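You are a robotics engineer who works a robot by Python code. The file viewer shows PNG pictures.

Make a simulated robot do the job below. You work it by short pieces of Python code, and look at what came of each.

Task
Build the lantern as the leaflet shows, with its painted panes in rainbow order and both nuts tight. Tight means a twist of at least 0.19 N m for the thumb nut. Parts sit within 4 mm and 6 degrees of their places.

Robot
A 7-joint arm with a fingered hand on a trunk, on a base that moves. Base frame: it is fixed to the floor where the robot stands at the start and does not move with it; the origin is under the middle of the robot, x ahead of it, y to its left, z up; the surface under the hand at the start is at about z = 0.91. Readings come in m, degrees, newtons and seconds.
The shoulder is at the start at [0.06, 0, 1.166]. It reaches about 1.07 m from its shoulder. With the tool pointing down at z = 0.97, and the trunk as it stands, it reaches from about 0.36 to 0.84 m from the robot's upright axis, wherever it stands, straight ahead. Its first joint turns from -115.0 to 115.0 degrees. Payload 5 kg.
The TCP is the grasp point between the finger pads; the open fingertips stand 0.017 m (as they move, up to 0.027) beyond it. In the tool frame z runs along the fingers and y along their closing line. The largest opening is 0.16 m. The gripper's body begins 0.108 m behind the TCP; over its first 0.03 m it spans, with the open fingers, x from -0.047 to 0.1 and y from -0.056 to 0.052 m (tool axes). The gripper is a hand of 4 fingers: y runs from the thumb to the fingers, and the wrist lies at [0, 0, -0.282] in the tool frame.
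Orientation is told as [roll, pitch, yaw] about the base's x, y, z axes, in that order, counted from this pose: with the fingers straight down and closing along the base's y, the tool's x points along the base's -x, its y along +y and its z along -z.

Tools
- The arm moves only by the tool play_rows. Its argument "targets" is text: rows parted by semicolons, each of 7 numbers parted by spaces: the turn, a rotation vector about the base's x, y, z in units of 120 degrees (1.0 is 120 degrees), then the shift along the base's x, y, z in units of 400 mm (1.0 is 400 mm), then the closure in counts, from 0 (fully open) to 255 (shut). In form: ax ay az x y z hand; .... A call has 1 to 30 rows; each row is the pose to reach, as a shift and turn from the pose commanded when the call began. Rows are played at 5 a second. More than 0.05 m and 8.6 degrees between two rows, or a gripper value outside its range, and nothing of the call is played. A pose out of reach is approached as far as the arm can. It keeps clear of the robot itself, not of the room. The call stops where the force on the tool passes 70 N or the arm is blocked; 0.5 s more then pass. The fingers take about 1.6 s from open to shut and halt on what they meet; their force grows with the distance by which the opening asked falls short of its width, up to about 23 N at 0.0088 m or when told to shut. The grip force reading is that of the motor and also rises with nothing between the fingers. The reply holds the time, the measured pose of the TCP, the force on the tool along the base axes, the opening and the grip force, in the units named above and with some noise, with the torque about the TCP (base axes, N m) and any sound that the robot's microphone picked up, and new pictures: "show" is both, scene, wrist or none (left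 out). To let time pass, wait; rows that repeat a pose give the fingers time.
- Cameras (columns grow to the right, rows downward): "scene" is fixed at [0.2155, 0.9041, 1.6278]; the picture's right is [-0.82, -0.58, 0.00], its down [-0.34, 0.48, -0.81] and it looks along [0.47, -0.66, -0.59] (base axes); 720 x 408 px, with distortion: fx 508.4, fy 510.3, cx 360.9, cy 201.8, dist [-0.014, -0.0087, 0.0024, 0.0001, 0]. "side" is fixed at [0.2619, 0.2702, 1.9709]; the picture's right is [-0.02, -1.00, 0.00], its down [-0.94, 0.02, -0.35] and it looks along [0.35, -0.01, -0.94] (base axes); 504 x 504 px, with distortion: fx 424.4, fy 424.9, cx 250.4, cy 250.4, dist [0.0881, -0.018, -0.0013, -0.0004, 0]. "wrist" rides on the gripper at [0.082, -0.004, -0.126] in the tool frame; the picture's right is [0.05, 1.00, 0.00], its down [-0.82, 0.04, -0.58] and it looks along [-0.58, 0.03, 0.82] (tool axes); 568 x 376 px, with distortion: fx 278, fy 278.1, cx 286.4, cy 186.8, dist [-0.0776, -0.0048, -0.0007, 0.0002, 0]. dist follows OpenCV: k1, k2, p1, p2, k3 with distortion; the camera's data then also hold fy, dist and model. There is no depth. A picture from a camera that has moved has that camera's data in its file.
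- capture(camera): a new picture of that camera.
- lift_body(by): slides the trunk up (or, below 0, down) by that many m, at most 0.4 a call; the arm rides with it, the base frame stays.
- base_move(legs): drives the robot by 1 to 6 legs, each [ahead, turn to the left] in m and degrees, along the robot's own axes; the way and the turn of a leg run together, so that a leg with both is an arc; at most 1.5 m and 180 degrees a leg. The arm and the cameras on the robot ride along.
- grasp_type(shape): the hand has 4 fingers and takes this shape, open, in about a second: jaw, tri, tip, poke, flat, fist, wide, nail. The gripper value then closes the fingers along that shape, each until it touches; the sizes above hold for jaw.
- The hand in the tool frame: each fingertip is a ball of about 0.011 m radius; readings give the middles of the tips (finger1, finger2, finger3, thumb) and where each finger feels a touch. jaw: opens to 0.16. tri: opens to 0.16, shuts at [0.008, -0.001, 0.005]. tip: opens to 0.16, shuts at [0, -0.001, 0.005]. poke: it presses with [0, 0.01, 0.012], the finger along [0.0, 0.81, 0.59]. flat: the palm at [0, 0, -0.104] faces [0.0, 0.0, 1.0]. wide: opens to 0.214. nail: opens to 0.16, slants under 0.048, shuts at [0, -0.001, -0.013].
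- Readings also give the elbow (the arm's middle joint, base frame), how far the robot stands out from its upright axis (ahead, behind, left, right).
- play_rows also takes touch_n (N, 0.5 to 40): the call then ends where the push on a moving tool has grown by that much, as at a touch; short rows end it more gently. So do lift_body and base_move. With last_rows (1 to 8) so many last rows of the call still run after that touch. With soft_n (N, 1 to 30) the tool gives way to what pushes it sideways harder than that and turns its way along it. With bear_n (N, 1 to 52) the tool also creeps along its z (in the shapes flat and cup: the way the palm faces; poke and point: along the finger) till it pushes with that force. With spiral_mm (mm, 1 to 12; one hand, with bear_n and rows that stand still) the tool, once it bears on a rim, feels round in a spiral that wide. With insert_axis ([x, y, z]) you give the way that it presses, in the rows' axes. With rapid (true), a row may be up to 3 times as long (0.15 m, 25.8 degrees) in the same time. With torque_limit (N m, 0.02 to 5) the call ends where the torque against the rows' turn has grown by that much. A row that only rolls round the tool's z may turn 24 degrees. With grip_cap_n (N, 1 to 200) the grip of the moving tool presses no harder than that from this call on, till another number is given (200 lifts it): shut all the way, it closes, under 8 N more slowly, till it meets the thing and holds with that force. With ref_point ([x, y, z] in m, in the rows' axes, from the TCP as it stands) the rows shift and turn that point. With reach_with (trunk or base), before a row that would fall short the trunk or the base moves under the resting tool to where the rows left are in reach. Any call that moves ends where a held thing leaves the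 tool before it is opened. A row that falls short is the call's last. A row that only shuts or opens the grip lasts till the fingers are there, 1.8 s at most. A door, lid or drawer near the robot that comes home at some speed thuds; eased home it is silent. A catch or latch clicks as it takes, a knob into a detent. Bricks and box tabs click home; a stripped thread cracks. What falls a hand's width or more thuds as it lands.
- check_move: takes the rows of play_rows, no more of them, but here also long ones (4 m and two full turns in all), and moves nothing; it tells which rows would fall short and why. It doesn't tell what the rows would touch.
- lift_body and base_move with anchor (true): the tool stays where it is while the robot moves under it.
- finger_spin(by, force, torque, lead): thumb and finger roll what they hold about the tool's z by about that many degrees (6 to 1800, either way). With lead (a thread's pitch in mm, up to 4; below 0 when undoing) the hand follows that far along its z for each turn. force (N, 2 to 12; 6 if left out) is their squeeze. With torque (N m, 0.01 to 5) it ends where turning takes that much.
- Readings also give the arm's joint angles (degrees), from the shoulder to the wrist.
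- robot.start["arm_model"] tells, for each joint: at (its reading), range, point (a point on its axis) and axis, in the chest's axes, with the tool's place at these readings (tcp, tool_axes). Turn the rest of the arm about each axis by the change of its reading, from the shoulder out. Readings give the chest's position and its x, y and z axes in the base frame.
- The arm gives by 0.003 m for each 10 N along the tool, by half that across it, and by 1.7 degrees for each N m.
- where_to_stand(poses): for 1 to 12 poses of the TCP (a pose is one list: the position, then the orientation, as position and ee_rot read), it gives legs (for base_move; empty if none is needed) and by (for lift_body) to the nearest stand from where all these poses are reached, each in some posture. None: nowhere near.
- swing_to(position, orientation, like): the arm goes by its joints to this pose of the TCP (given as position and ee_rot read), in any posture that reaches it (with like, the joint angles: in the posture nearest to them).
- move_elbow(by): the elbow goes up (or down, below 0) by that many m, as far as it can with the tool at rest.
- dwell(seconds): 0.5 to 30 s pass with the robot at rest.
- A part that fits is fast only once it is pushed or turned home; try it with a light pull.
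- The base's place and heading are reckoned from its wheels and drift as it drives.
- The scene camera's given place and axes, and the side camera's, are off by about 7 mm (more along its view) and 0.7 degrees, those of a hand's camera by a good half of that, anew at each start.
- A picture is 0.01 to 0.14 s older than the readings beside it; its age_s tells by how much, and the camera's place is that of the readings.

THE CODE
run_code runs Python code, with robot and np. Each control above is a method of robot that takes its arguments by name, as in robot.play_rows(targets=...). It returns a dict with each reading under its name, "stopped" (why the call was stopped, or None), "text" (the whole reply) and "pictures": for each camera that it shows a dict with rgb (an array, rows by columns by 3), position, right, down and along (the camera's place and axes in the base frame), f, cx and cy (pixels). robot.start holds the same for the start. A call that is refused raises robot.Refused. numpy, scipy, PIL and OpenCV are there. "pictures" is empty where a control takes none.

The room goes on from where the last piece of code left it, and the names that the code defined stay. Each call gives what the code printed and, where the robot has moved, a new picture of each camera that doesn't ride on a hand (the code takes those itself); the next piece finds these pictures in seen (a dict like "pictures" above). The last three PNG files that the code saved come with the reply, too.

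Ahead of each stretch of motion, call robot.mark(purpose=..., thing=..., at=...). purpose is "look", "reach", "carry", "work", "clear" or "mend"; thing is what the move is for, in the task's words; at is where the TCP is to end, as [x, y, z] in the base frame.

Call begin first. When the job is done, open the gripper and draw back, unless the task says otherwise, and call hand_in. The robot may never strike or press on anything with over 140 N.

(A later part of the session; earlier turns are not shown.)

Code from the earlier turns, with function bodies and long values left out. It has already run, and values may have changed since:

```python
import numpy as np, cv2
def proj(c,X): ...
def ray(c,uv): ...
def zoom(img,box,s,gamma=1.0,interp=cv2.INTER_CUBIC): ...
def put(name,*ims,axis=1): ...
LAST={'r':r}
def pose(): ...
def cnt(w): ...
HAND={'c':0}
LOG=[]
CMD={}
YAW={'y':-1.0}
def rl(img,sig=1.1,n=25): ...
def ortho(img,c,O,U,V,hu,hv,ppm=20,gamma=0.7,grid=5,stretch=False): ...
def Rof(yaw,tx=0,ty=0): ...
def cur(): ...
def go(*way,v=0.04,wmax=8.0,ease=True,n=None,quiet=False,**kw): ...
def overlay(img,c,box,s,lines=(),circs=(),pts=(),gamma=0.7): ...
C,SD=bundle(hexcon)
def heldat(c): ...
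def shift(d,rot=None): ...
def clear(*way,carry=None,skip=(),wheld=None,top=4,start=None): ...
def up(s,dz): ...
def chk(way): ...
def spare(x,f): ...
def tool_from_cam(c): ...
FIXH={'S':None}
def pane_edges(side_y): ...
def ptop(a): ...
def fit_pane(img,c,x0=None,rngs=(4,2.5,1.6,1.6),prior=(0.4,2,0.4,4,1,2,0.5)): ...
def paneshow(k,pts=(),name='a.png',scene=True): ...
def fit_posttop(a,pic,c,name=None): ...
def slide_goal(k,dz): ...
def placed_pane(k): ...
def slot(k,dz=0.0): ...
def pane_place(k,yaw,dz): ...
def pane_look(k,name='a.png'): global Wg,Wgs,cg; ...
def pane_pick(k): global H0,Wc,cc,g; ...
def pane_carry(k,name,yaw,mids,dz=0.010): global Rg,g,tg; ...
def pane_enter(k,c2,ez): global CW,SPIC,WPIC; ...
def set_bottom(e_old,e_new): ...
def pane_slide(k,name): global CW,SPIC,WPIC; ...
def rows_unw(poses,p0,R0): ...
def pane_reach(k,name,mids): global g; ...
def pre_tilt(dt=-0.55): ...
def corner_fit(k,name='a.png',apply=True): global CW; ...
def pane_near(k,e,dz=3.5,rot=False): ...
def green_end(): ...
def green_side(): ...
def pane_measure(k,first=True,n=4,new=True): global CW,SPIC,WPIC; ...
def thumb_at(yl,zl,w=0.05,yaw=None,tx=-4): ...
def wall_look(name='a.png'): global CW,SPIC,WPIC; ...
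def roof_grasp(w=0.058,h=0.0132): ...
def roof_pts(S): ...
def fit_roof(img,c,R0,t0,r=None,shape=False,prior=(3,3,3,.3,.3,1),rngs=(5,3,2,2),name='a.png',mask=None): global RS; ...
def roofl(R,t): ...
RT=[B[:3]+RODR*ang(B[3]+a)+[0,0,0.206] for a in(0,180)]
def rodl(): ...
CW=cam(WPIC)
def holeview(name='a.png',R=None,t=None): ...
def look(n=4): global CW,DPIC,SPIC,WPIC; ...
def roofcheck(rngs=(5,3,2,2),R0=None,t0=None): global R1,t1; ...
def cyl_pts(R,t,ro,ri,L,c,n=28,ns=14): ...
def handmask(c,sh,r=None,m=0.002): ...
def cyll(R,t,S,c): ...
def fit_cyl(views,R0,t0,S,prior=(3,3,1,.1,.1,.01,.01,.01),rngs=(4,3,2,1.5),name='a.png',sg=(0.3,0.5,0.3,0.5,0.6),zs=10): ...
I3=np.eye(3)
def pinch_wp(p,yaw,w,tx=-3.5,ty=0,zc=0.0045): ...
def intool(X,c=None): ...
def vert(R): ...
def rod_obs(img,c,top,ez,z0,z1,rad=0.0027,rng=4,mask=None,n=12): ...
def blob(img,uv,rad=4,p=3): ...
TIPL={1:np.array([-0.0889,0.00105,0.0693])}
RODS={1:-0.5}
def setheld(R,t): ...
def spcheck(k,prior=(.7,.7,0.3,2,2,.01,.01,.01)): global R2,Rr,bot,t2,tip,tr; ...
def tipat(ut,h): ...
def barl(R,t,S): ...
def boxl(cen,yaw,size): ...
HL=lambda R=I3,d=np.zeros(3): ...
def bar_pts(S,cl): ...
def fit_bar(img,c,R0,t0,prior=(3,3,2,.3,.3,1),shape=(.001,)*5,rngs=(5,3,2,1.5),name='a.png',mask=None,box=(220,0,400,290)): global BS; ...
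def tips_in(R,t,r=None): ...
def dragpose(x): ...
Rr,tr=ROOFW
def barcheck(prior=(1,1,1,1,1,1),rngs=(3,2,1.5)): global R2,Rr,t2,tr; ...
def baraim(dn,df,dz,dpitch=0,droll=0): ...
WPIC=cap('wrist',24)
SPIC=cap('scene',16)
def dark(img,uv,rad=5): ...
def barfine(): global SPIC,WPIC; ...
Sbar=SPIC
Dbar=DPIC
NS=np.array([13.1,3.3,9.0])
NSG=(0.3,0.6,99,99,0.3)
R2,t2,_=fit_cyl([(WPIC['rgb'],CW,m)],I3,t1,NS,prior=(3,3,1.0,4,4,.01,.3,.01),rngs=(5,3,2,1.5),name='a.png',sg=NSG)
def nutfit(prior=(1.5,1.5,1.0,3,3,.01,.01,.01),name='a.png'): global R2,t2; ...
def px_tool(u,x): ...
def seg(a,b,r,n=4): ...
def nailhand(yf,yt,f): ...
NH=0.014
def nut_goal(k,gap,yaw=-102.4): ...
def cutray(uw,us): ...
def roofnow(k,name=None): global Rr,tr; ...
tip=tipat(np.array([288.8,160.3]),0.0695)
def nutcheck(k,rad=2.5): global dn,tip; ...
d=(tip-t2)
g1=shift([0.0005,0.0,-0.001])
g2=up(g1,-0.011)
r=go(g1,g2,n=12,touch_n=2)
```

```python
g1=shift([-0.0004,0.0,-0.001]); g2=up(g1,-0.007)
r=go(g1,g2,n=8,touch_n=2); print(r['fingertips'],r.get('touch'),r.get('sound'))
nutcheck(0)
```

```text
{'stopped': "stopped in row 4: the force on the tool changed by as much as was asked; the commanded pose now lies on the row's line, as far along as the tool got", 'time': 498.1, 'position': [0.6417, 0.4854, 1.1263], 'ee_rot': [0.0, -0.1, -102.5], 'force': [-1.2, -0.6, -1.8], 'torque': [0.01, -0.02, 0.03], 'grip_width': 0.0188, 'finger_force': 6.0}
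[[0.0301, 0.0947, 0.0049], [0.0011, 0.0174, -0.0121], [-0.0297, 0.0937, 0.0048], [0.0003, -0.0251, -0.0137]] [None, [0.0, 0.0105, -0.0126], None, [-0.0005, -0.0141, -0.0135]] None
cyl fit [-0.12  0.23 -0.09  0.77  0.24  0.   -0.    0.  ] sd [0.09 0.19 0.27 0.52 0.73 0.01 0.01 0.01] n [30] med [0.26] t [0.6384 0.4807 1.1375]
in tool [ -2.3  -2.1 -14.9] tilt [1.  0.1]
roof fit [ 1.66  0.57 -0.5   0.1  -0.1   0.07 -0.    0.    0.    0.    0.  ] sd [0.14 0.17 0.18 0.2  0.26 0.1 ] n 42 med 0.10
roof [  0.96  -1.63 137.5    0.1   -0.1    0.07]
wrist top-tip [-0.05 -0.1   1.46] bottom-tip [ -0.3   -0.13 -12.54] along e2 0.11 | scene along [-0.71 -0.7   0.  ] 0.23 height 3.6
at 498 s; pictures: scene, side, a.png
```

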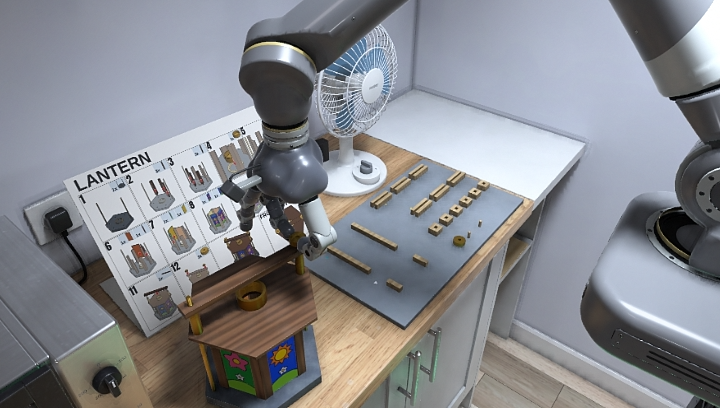

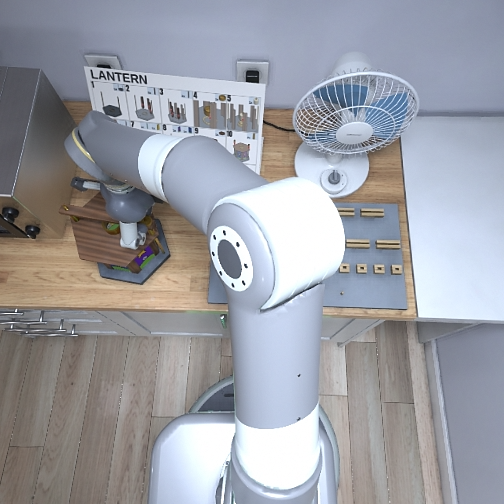

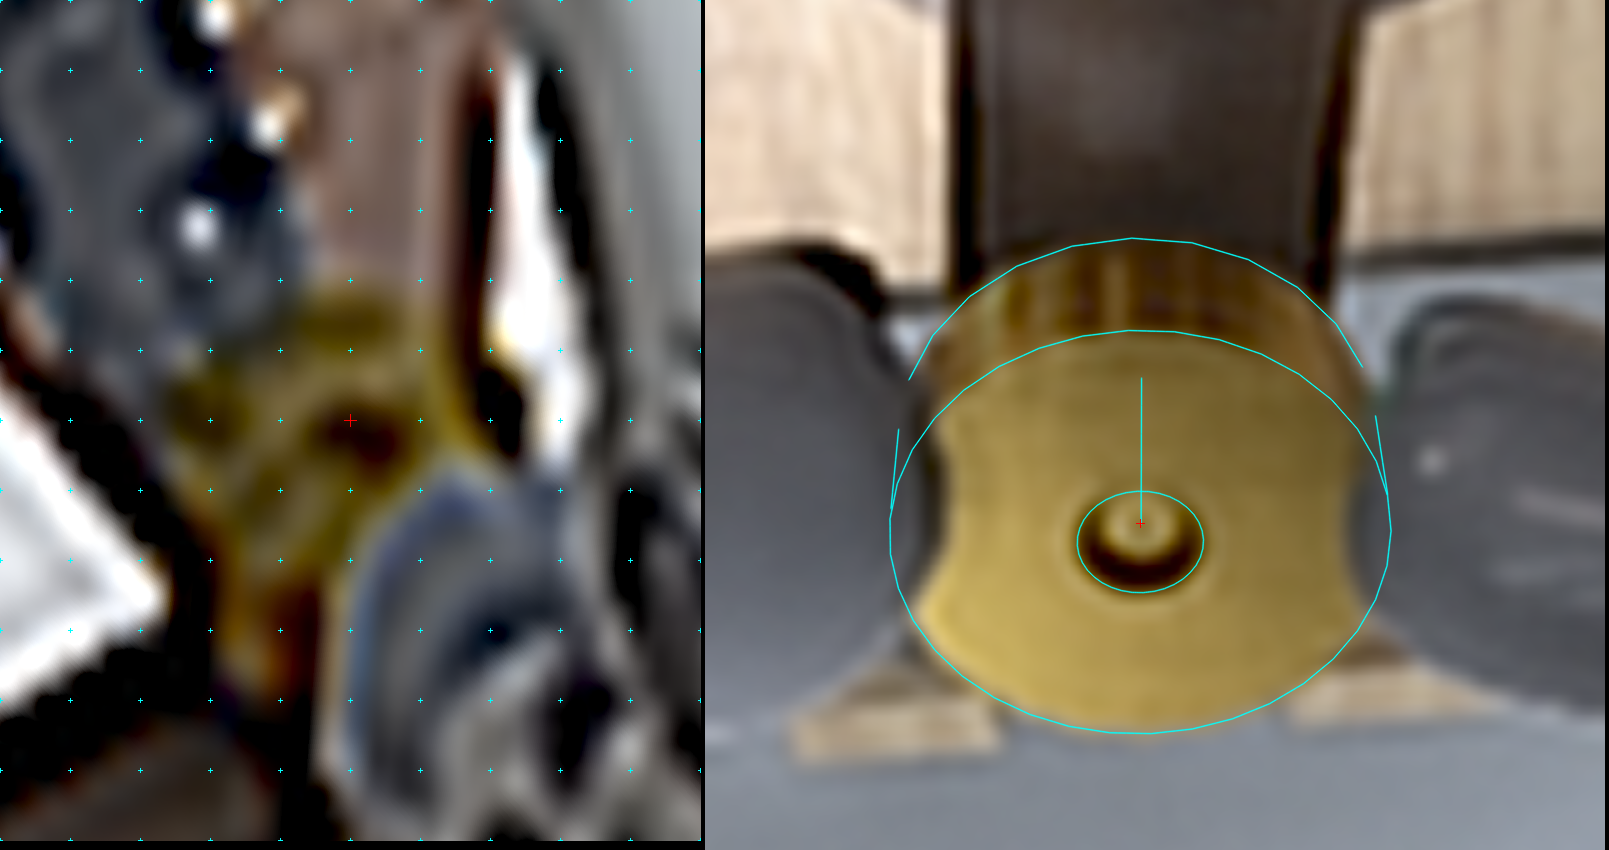

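```python
robot.mark(purpose='work',thing='thumb nut',at=[0.6417,0.4854,1.124])
W0=WPIC; S0=SPIC
r=robot.finger_spin(by=360,force=6,torque=0.26,lead=1.0); LAST['r']=r; LOG.append(r); print(r['text'])
CMD['p'],CMD['R']=pose(); HAND['c']=cnt(r['grip_width'])
look(8); nutfit(prior=(1.5,1.5,1,1.5,1.5,.01,.01,.01),name=None); roofnow(0); tip=Rr@TIPL[0]+tr; print('top-tip',((t2-tip)*1e3).round(2))
put('a.png',overlay(rl(WPIC['rgb']),CW,(215,130,365,240),10,cyll(R2,t2,NS,CW),pts=[tip]))
u=proj(C['S'],RT[0]); put('c.png',zoom(rl(SPIC['rgb']),(int(u[0])-35,int(u[1])-35,int(u[0])+35,int(u[1])+35),14,0.7))
```

```text
time: 520.7
position: [0.6395, 0.4839, 1.1258]
ee_rot: [0.1, 0.2, 77.6]
force: [0.7, -1.1, -0.4]
mean force: [-0.08, -0.28, 0.01]
torque: [0.0, 0.02, 0.0]
grip_width: 0.0273
finger_force: 0.1
shape: nail
fingertips: [[0.0301, 0.124, -0.0154], [-0.0002, 0.024, -0.0112], [-0.0301, 0.1245, -0.0145], [0.0004, -0.0267, -0.0138]]
joint angles: [-79.0, 70.9, -86.6, 101.9, 41.0, 99.7, 139.5]
elbow: [0.2622, 0.5943, 1.4421]
trunk travel left (down, up): [-0.927, 0.063]
robot x, y, heading: [0.0871, 0.25, -1.3]
stands out: [0.64, 0.302, 0.434, 0.345]
chest position: [0.0856, 0.2495, 1.3183]
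chest axes: [[0.9998, -0.0186, -0.0001], [0.0186, 0.9998, -0.0002], [0.0001, 0.0002, 1.0]]
fingers rolled: 360.0
strokes: 3
cyl fit [ 0.86  2.86  0.56  0.27 -0.23  0.   -0.    0.  ] sd [0.13 0.31 0.46 0.61 0.58 0.01 0.01 0.01] n [37] med [0.21] t [0.6396 0.4856 1.1377]
in tool [  0.2  -0.6 -15.4] tilt [-0.6  0.4]
roof fit [ 0.41  1.54  0.97  0.04  0.22 -0.53 -0.   -0.   -0.    0.    0.  ] sd [0.26 0.11 0.43 0.09 0.2  0.11] n 57 med 0.14
roof [ -0.29  -0.66 138.97   0.04   0.22  -0.53]
top-tip [0.86 3.93 0.7 ]
at 521 s; pictures: scene, side, a.png, c.png
```

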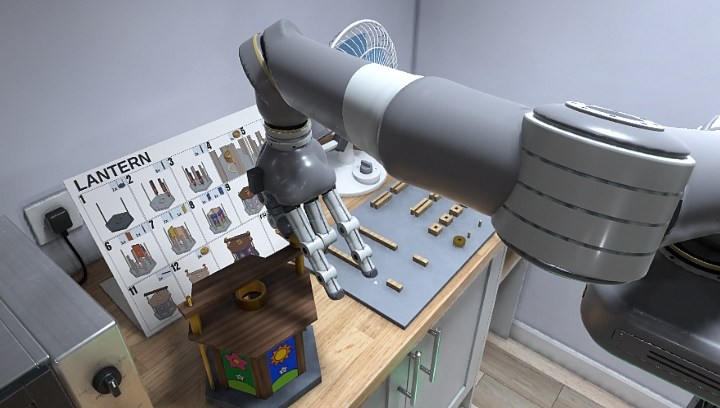

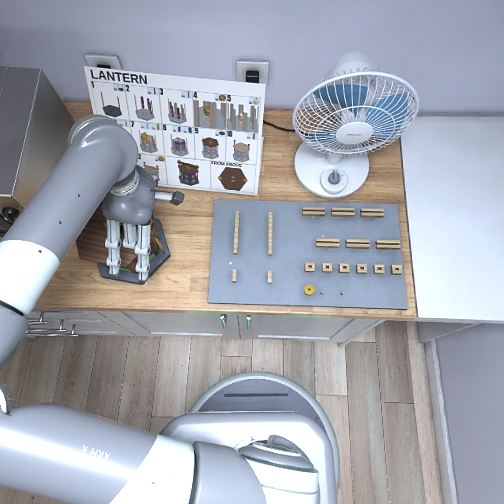

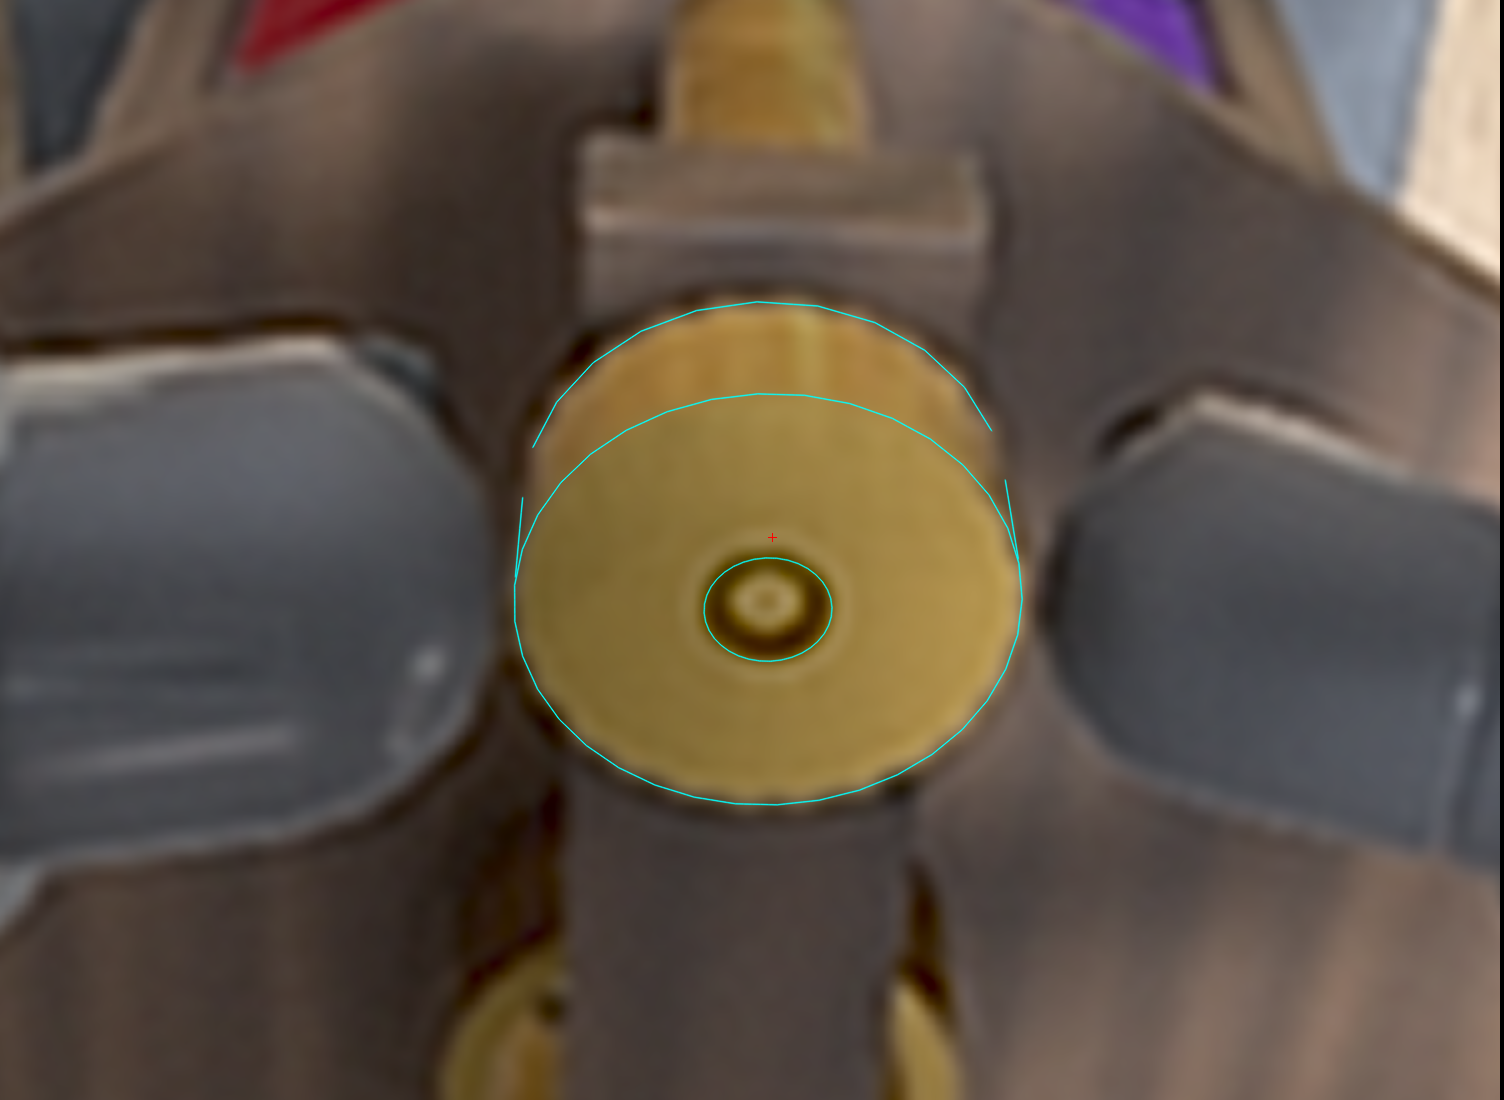

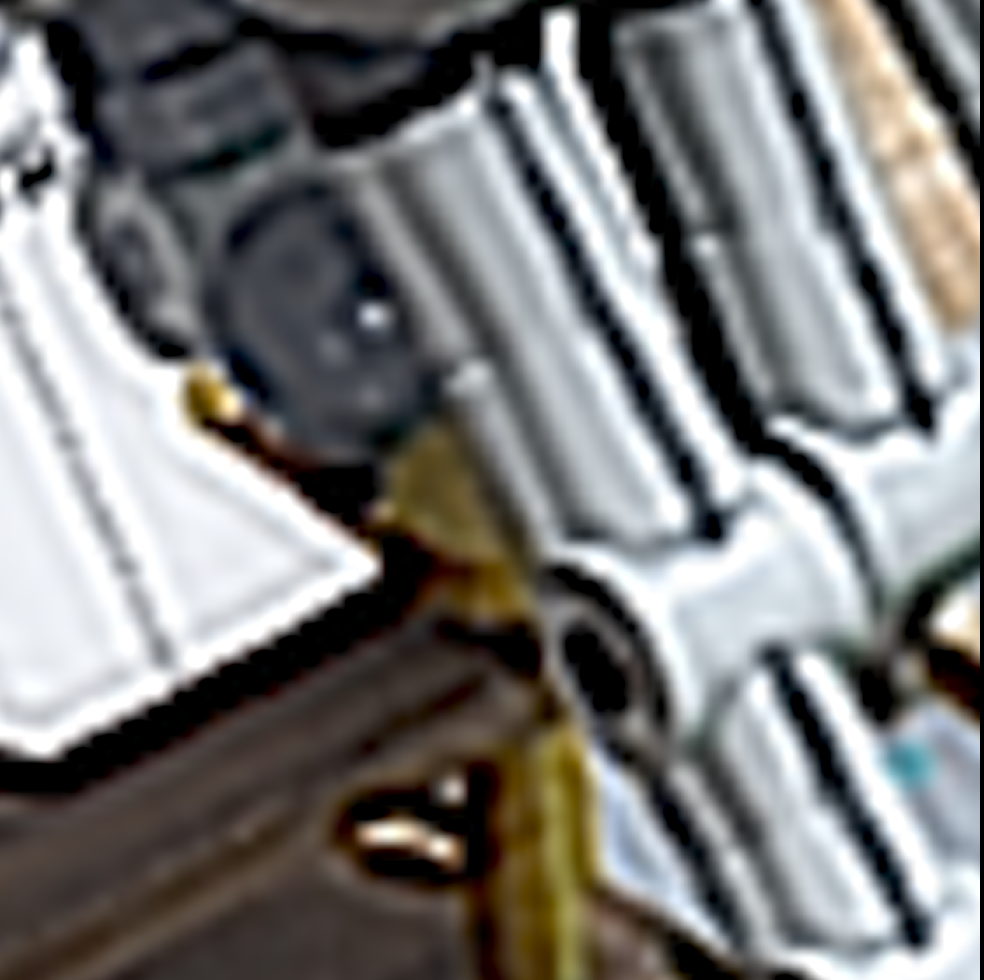

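```python
print(LOG[-2].get('joint angles'),LOG[-2].get("joints allow a turn about the tool's z of"),LOG[-2]['elbow'])
print(robot.start['arm_model'])
YAW['y']=-282.4; print(cur())
a=Sbar['rgb'] if isinstance(Sbar,dict) else Sbar; b=Dbar['rgb'] if isinstance(Dbar,dict) else Dbar
put('a.png',zoom(a,(170,225,340,408),5,0.7),zoom(SPIC['rgb'],(170,225,340,408),5,0.7))
put('b.png',zoom(rl(WPIC['rgb']),(0,0,568,376),3,0.7))
def regi(a,b,box):
    x0,y0,x1,y1=box; A=np.float32(a).mean(-1); Bm=np.float32(b).mean(-1); W=np.float32([[1,0,x0],[0,1,y0]])
    cc,W=cv2.findTransformECC(A[y0:y1,x0:x1],Bm,W,cv2.MOTION_TRANSLATION,(3,100,1e-6),None,1); return round(cc,3),(W[:,2]-[x0,y0]).round(2)
for nm,box in(('base front',(205,365,290,406)),('panes',(218,345,300,392)),('roof left',(186,318,260,358)),('rod180',(175,288,215,335))): print(nm,regi(a,SPIC['rgb'],box))
```

```text
[5.6, 36.8, 42.7, 101.1, -47.4, 63.4, 43.8] [250.0, -220.0] [0.4022, 0.2457, 1.6123]
{'at': [39.51, 4.41, 11.5, 108.77, -23.39, 79.07, -140.1], 'range': [[-112.0, 112.0], [-18.0, 155.0], [-147.0, 147.0], [2.0, 147.0], [-164.0, 164.0], [-164.0, 164.0], [-172.0, 172.0]], 'point': [[0.06, 0.0, -0.0999], [0.06, 0.0, 0.0001], [0.0668, -0.0057, 0.1158], [0.1177, -0.0374, 0.3828], [0.2336, -0.0989, 0.3699], [0.4514, -0.2131, 0.265], [0.4514, -0.2131, 0.195]], 'axis': [[0.0, 0.0, -1.0], [0.6362, 0.7715, 0.0], [0.0593, -0.0489, 0.997], [0.4701, 0.8825, 0.0153], [0.8147, -0.4272, -0.3922], [0.6643, 0.5554, -0.5002], [0.0001, -0.0001, -1.0]], 'slides': [False, False, False, False, False, False, False], 'tcp': [0.4514, -0.2132, -0.0167], 'tool_axes': [[-1.0, 0.0, -0.0001], [0.0, 1.0, -0.0001], [0.0001, -0.0001, -1.0]]}
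[   0.6395    0.4839    1.1258 -282.4003   -0.1       0.2     211.    ]
base front (0.958, array([0.06, 0.05]))
panes (0.823, array([0.05, 0.  ]))
roof left (0.51, array([0.14, 0.13]))
rod180 (0.914, array([0.01, 0.21]))
at 521 s; pictures: a.png, b.png
```

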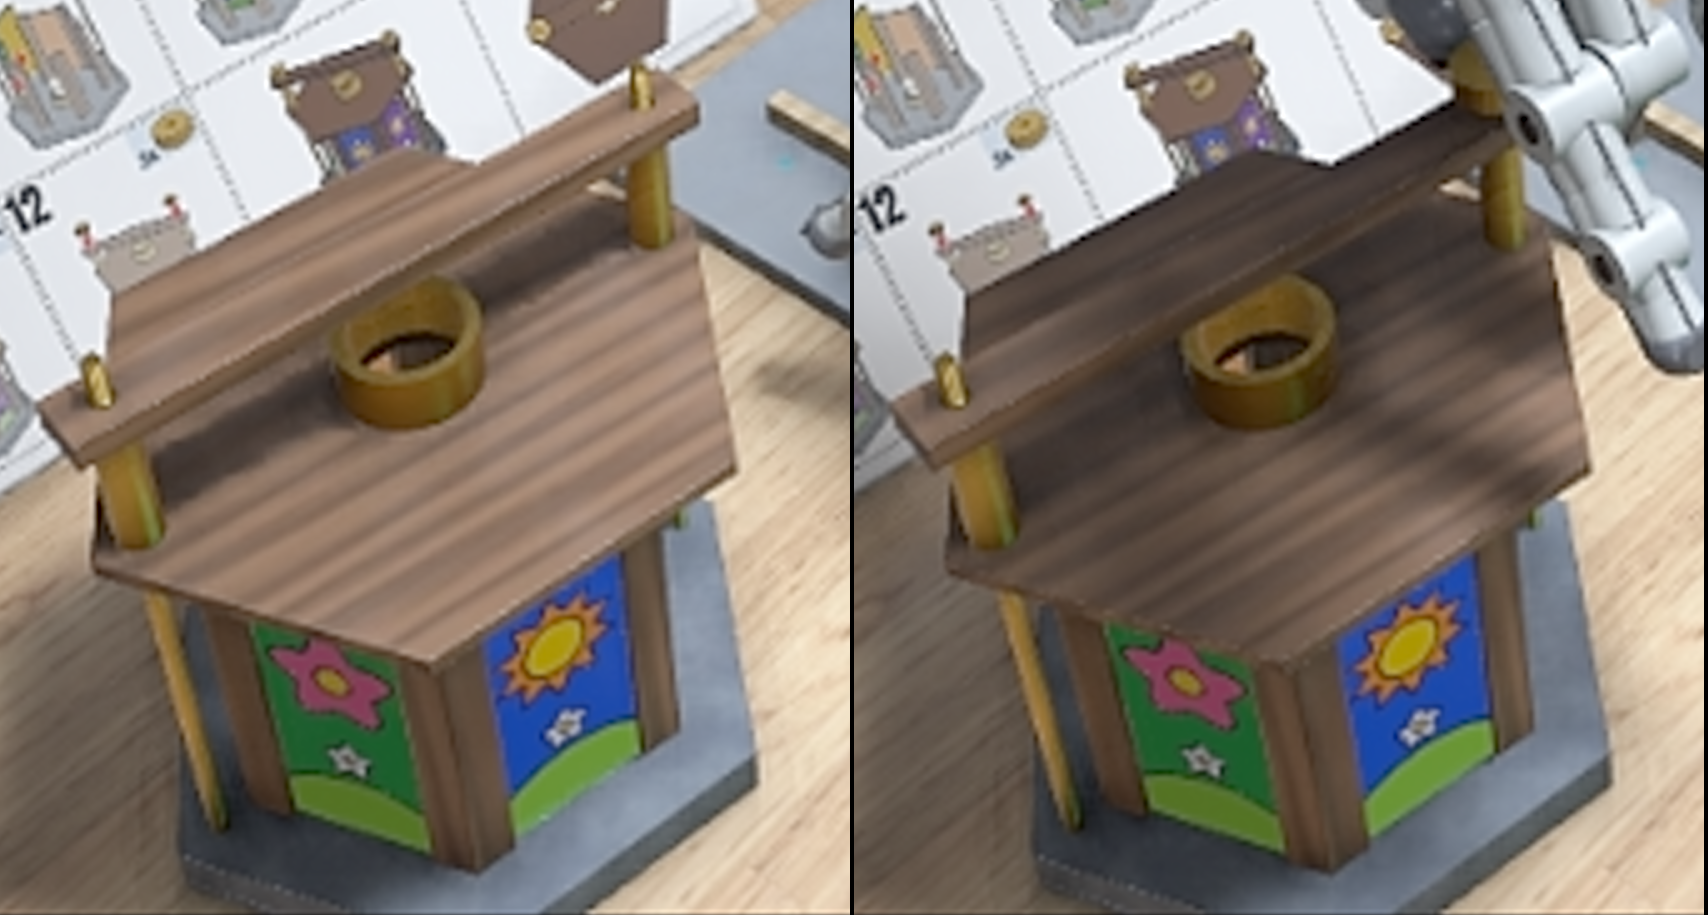

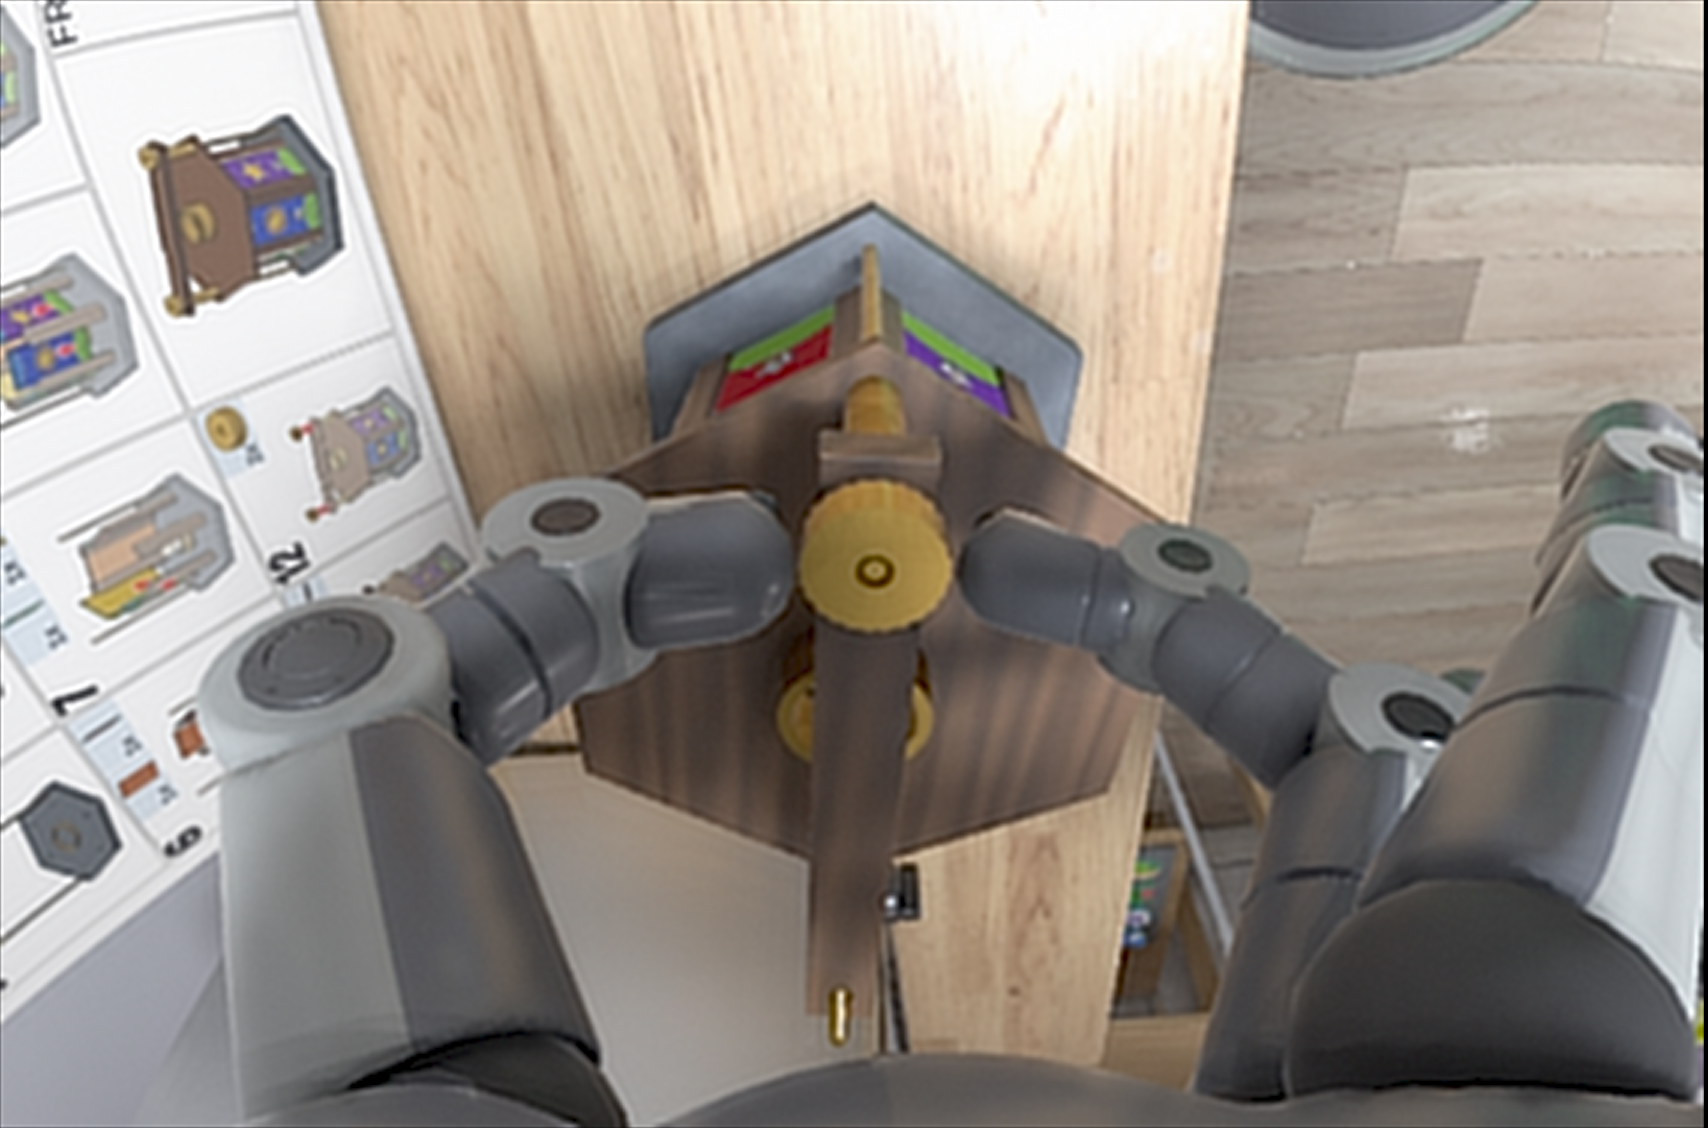

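```python
W1=WPIC
def after(r):
    LAST['r']=r; LOG.append(r); CMD['p'],CMD['R']=pose(); HAND['c']=cnt(r['grip_width']); YAW['y']=cur()[3]
r=robot.finger_spin(by=40,force=6); after(r); print(r['text'])
look(8)
put('a.png',zoom(rl(W1['rgb']),(245,150,335,220),10,0.7),zoom(rl(WPIC['rgb']),(245,150,335,220),10,0.7))
```

```text
time: 527.1
position: [0.6396, 0.4839, 1.1255]
ee_rot: [-0.1, 0.0, 37.3]
force: [0.1, 0.3, -0.7]
mean force: [0.09, 0.52, 0.08]
torque: [0.0, 0.0, -0.01]
grip_width: 0.0289
finger_force: 0.0
shape: nail
fingertips: [[0.0299, 0.1239, -0.0138], [0.0, 0.0254, -0.011], [-0.0297, 0.1236, -0.0138], [-0.0002, -0.0282, -0.0137]]
joint angles: [-79.0, 79.1, -93.1, 101.9, 42.8, 110.5, 172.4]
elbow: [0.2651, 0.6121, 1.3912]
trunk travel left (down, up): [-0.927, 0.063]
robot x, y, heading: [0.0871, 0.25, -1.3]
stands out: [0.617, 0.302, 0.442, 0.345]
chest position: [0.0856, 0.2495, 1.3183]
chest axes: [[0.9998, -0.0186, -0.0001], [0.0186, 0.9998, -0.0002], [0.0001, 0.0002, 1.0]]
fingers rolled: 40.0
strokes: 1
at 527 s; pictures: scene, side, a.png
```

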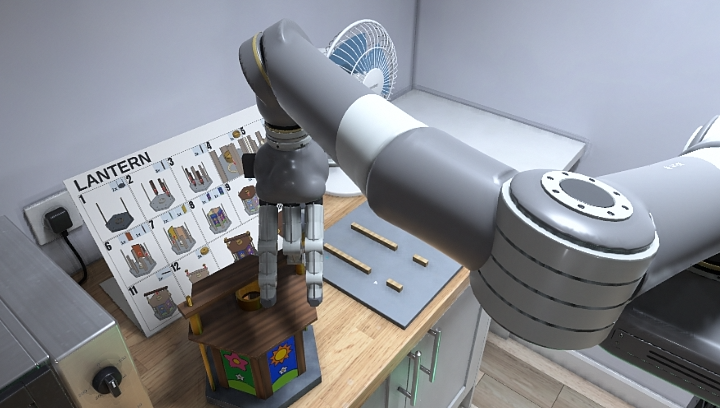

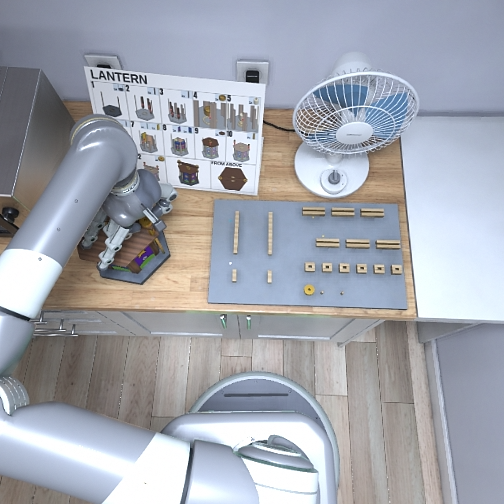

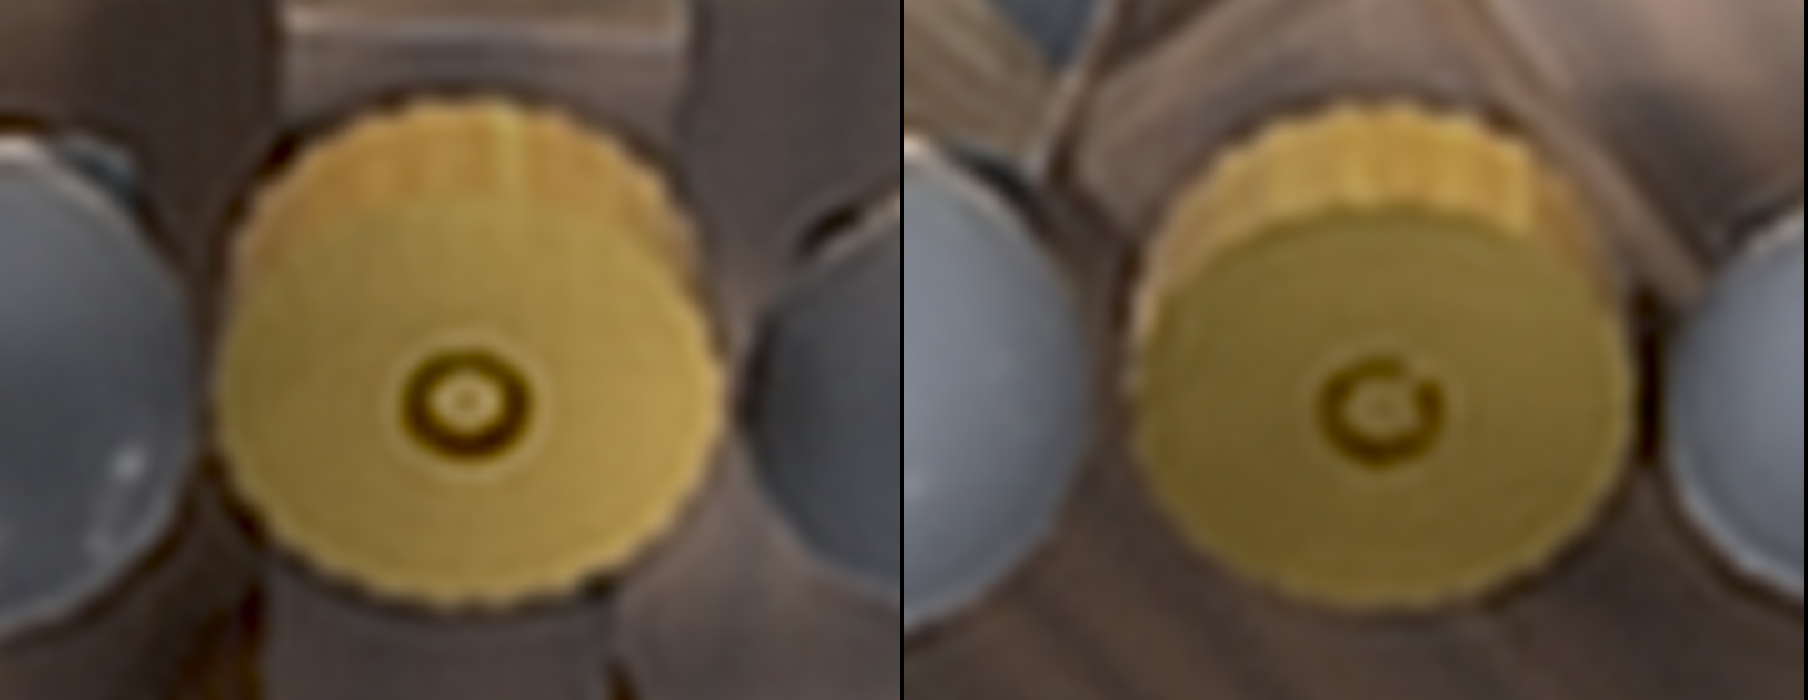

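```python
def seenut(name=None,prior=(2,2,1,.3,.3,.01,.01,.01)):
    global R2,t2
    m=handmask(CW,WPIC['rgb'].shape,m=-0.001); _,t0=heldat(CW)
    R2,t2,_=fit_cyl([(WPIC['rgb'],CW,m)],I3,t0,NS,prior=prior,rngs=(5,3,2,1.5),name=name,sg=NSG); setheld(R2,t2); e=intool(t2); print('nut in tool',e.round(1)); return e
e=seenut()
Rn=CMD['R']; AX=CMD['p']+Rn@np.array([e[0]+0.5,e[1],0])*1e-3; print(AX)
def spin_wp(yaw,z,c): return np.r_[AX[:2]-(Rof(yaw,0,0)@[0,-0.0021,0])[:2],z,yaw,0,0,c]
Z0=1.1262
FIXH['S']=np.concatenate([nailhand(27,30,0)])
ys=np.linspace(-322.7,-58,24)[1:]
way=[spin_wp(y,Z0+0.004*min(1,(i+1)/2,(len(ys)-1-i)/3),cnt(0.034)) for i,y in enumerate(ys)]
clear(*way,top=5,skip=('rod0',)); chk(way)
FIXH['S']=np.concatenate([nailhand(19,24,1),spare(30,0),spare(-30,0)])
clear(spin_wp(-200,Z0,255),start=spin_wp(-58,Z0,255),top=5,skip=('rod0',))
```

```text
cyl fit [-0.01  0.72 -0.06 -0.21  0.08 -0.   -0.    0.  ] sd [0.21 0.19 0.38 0.27 0.27 0.01 0.01 0.01] n [40] med [0.19] t [0.6408 0.485  1.1378]
nut in tool [ -0.2  -0.  -15.4]
[0.6394 0.4837 1.1255]
clear: hand-bar 4mm @0.00 [-2.0, 27.0, -9.0]; hand-sp0 19mm @0.99 [-2.0, -30.0, -11.0]; hand-chim 46mm @0.47 [-2.0, -55.0, -18.0]; hand-roof 54mm @0.00 [-2.0, 27.0, -9.0]; hand-Lpur 64mm @0.00 [-2.0, 27.0, -9.0]
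every row is in reach
clear: hand-bar 2mm @0.62 [-2.0, 19.0, -9.0]; hand-sp0 13mm @0.55 [-2.0, 19.0, -9.0]; hand-chim 33mm @0.00 [28.0, 96.0, 8.0]; hand-roof 40mm @0.00 [28.0, 96.0, 8.0]; hand-Lora 49mm @0.04 [28.0, 96.0, 8.0]
at 527 s; pictures: scene, side
```

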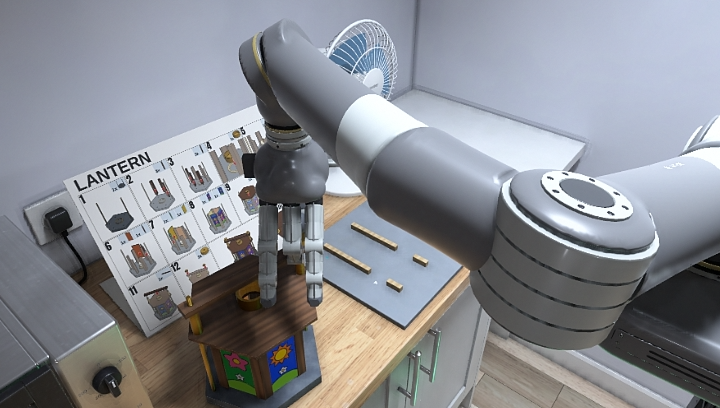

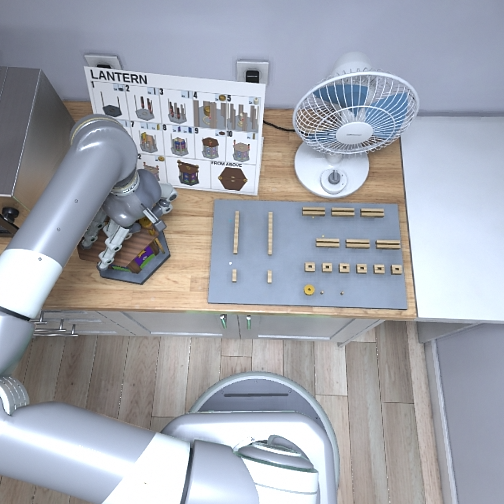

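```python
r=go(*way,wmax=11.5,rapid=True,grip_cap_n=200); print(r['joint angles'],r['elbow'],r['fingertips'],r.get('touch'))
look(8); e=seenut('b.png')
put('a.png',zoom(rl(WPIC['rgb']),(190,110,390,260),8,0.7))
```

```text
{'stopped': None, 'time': 532.6, 'position': [0.6397, 0.4836, 1.1264], 'ee_rot': [0.0, 0.2, -57.9], 'force': [-0.4, 0.4, 0.2], 'torque': [0.02, -0.03, 0.04], 'grip_width': 0.0323, 'finger_force': 0.0}
[-54.9, 34.5, -36.8, 101.5, 8.8, 61.5, -42.8] [0.3085, 0.4335, 1.6199] [[0.0301, 0.1248, -0.0145], [-0.0004, 0.0269, -0.0116], [-0.0297, 0.1236, -0.0138], [0.0002, -0.0295, -0.0144]] None
cyl fit [-0.23 -1.21 -3.09  0.13  0.1  -0.    0.    0.  ] sd [0.16 0.22 0.37 0.27 0.27 0.01 0.01 0.01] n [42] med [0.18] t [0.6405 0.4809 1.1351]
nut in tool [ -1.1  -0.9 -12.3]
at 533 s; pictures: scene, side, b.png, a.png
```

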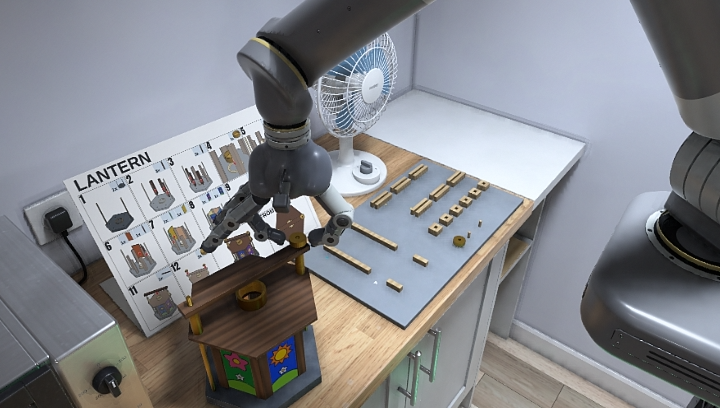

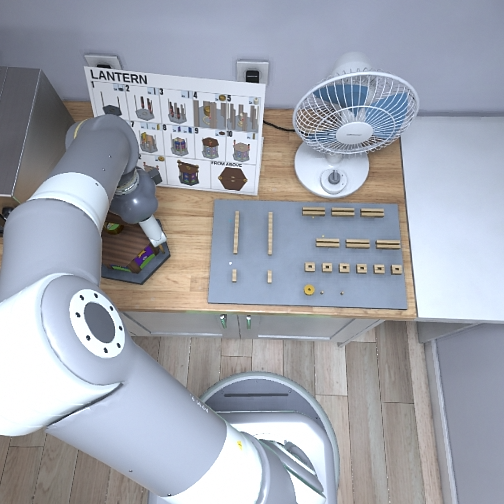

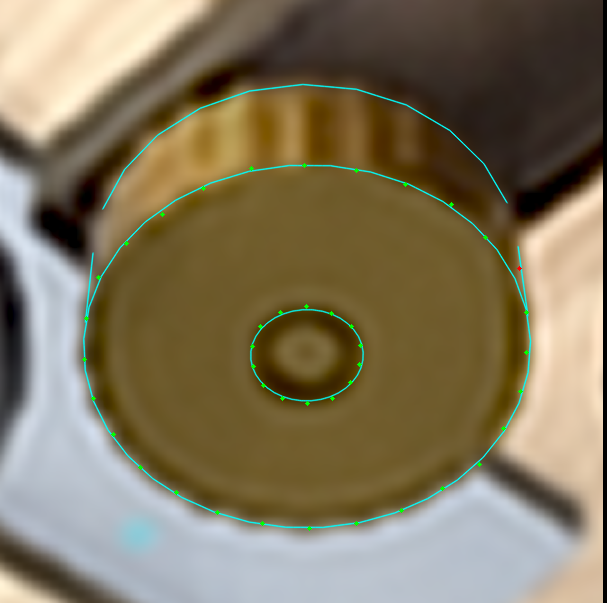

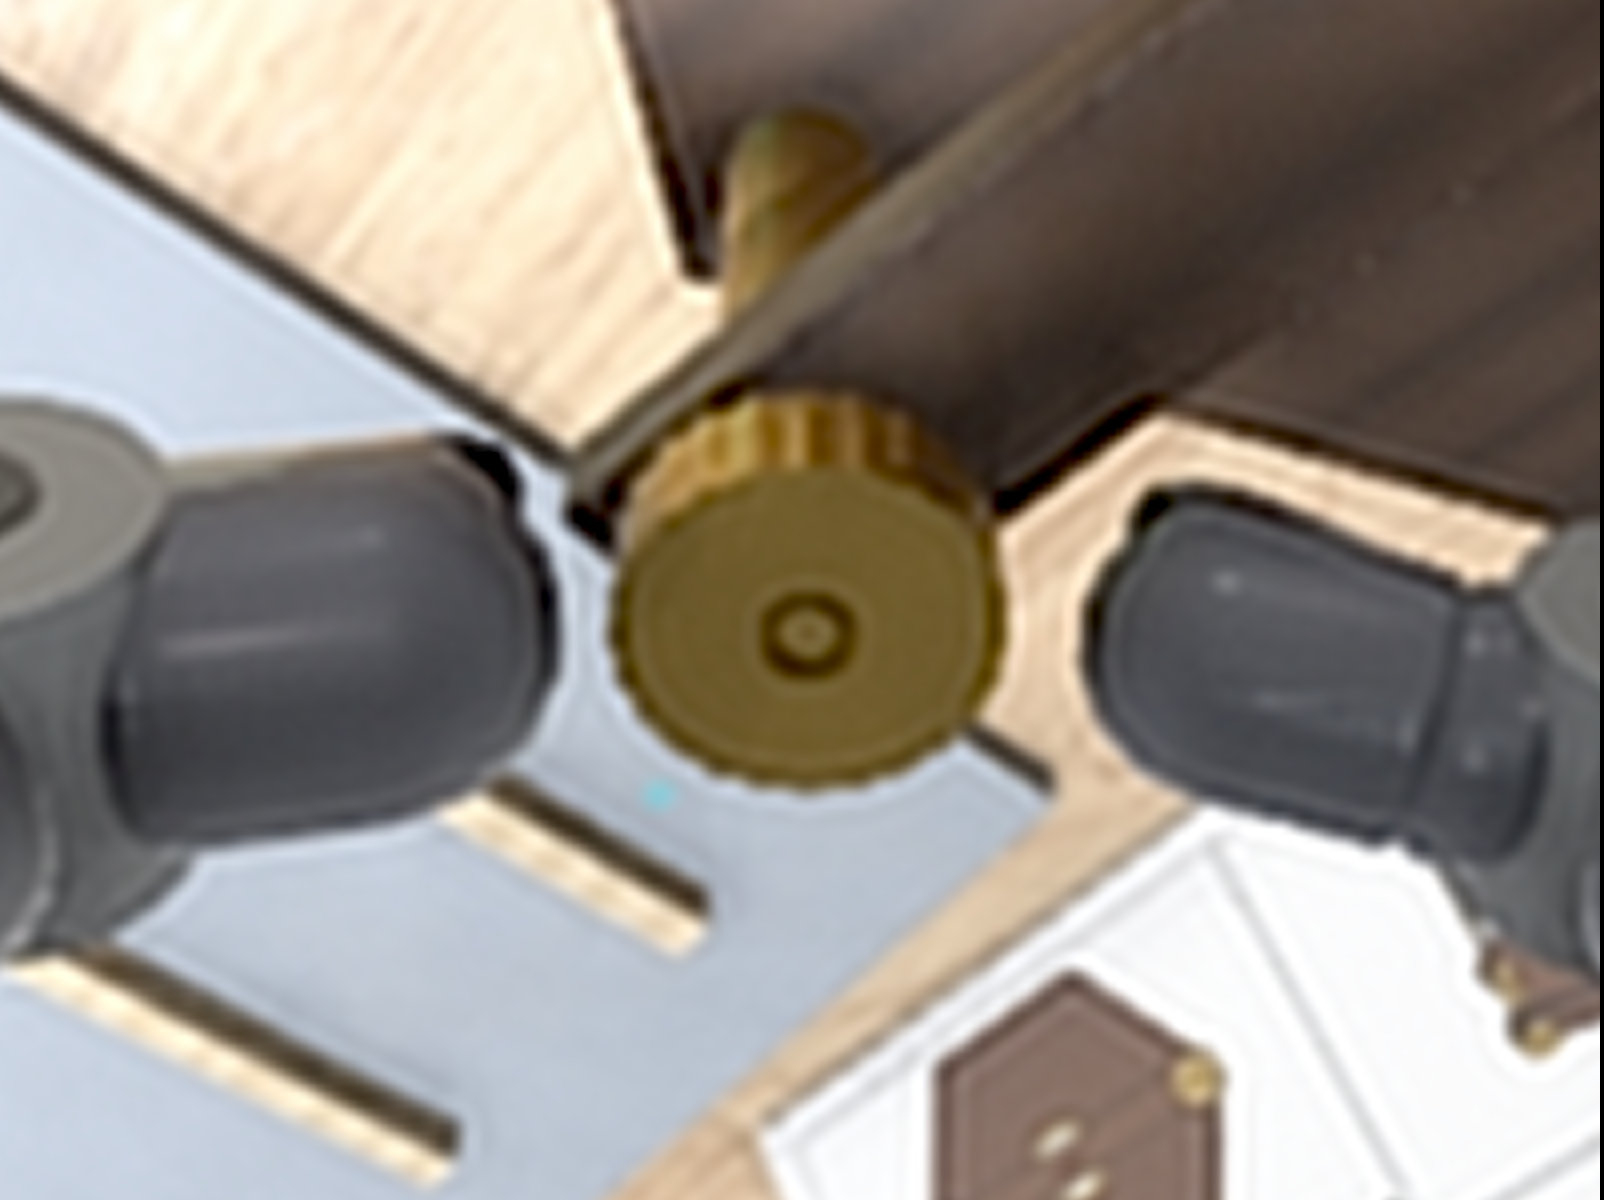

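```python
roofnow(0,'b.png'); tip=Rr@TIPL[0]+tr; print('tip in tool',intool(tip).round(1),proj(CW,tip),proj(CW,t2))
u=proj(C['S'],RT[0]); put('c.png',zoom(rl(SPIC['rgb']),(int(u[0])-25,int(u[1])-20,int(u[0])+25,int(u[1])+30),20,0.7))
T=np.array(LAST['r']['fingertips']); p,Rt=tool_from_cam(CW)
e2=np.cross([0,0,1],C['S']['t']-RT[0]); e2/=np.linalg.norm(e2)
put('a.png',ortho(rl(SPIC['rgb']),C['S'],RT[0],e2*np.sign(e2@C['S']['R'][:,0]),[0,0,1],45,35,ppm=14,grid=5))
```

```text
roof fit [ 0.57  1.68  0.24 -0.4   0.26  0.13  0.   -0.    0.    0.   -0.  ] sd [0.06 0.07 0.14 0.09 0.1  0.08] n 66 med 0.10
roof [ -0.13  -0.52 138.24  -0.4    0.26   0.13]
tip in tool [ -0.9  -0.8 -13.4] [290.7029 189.91  ] [290.605  189.0375]
at 533 s; pictures: b.png, c.png, a.png
```

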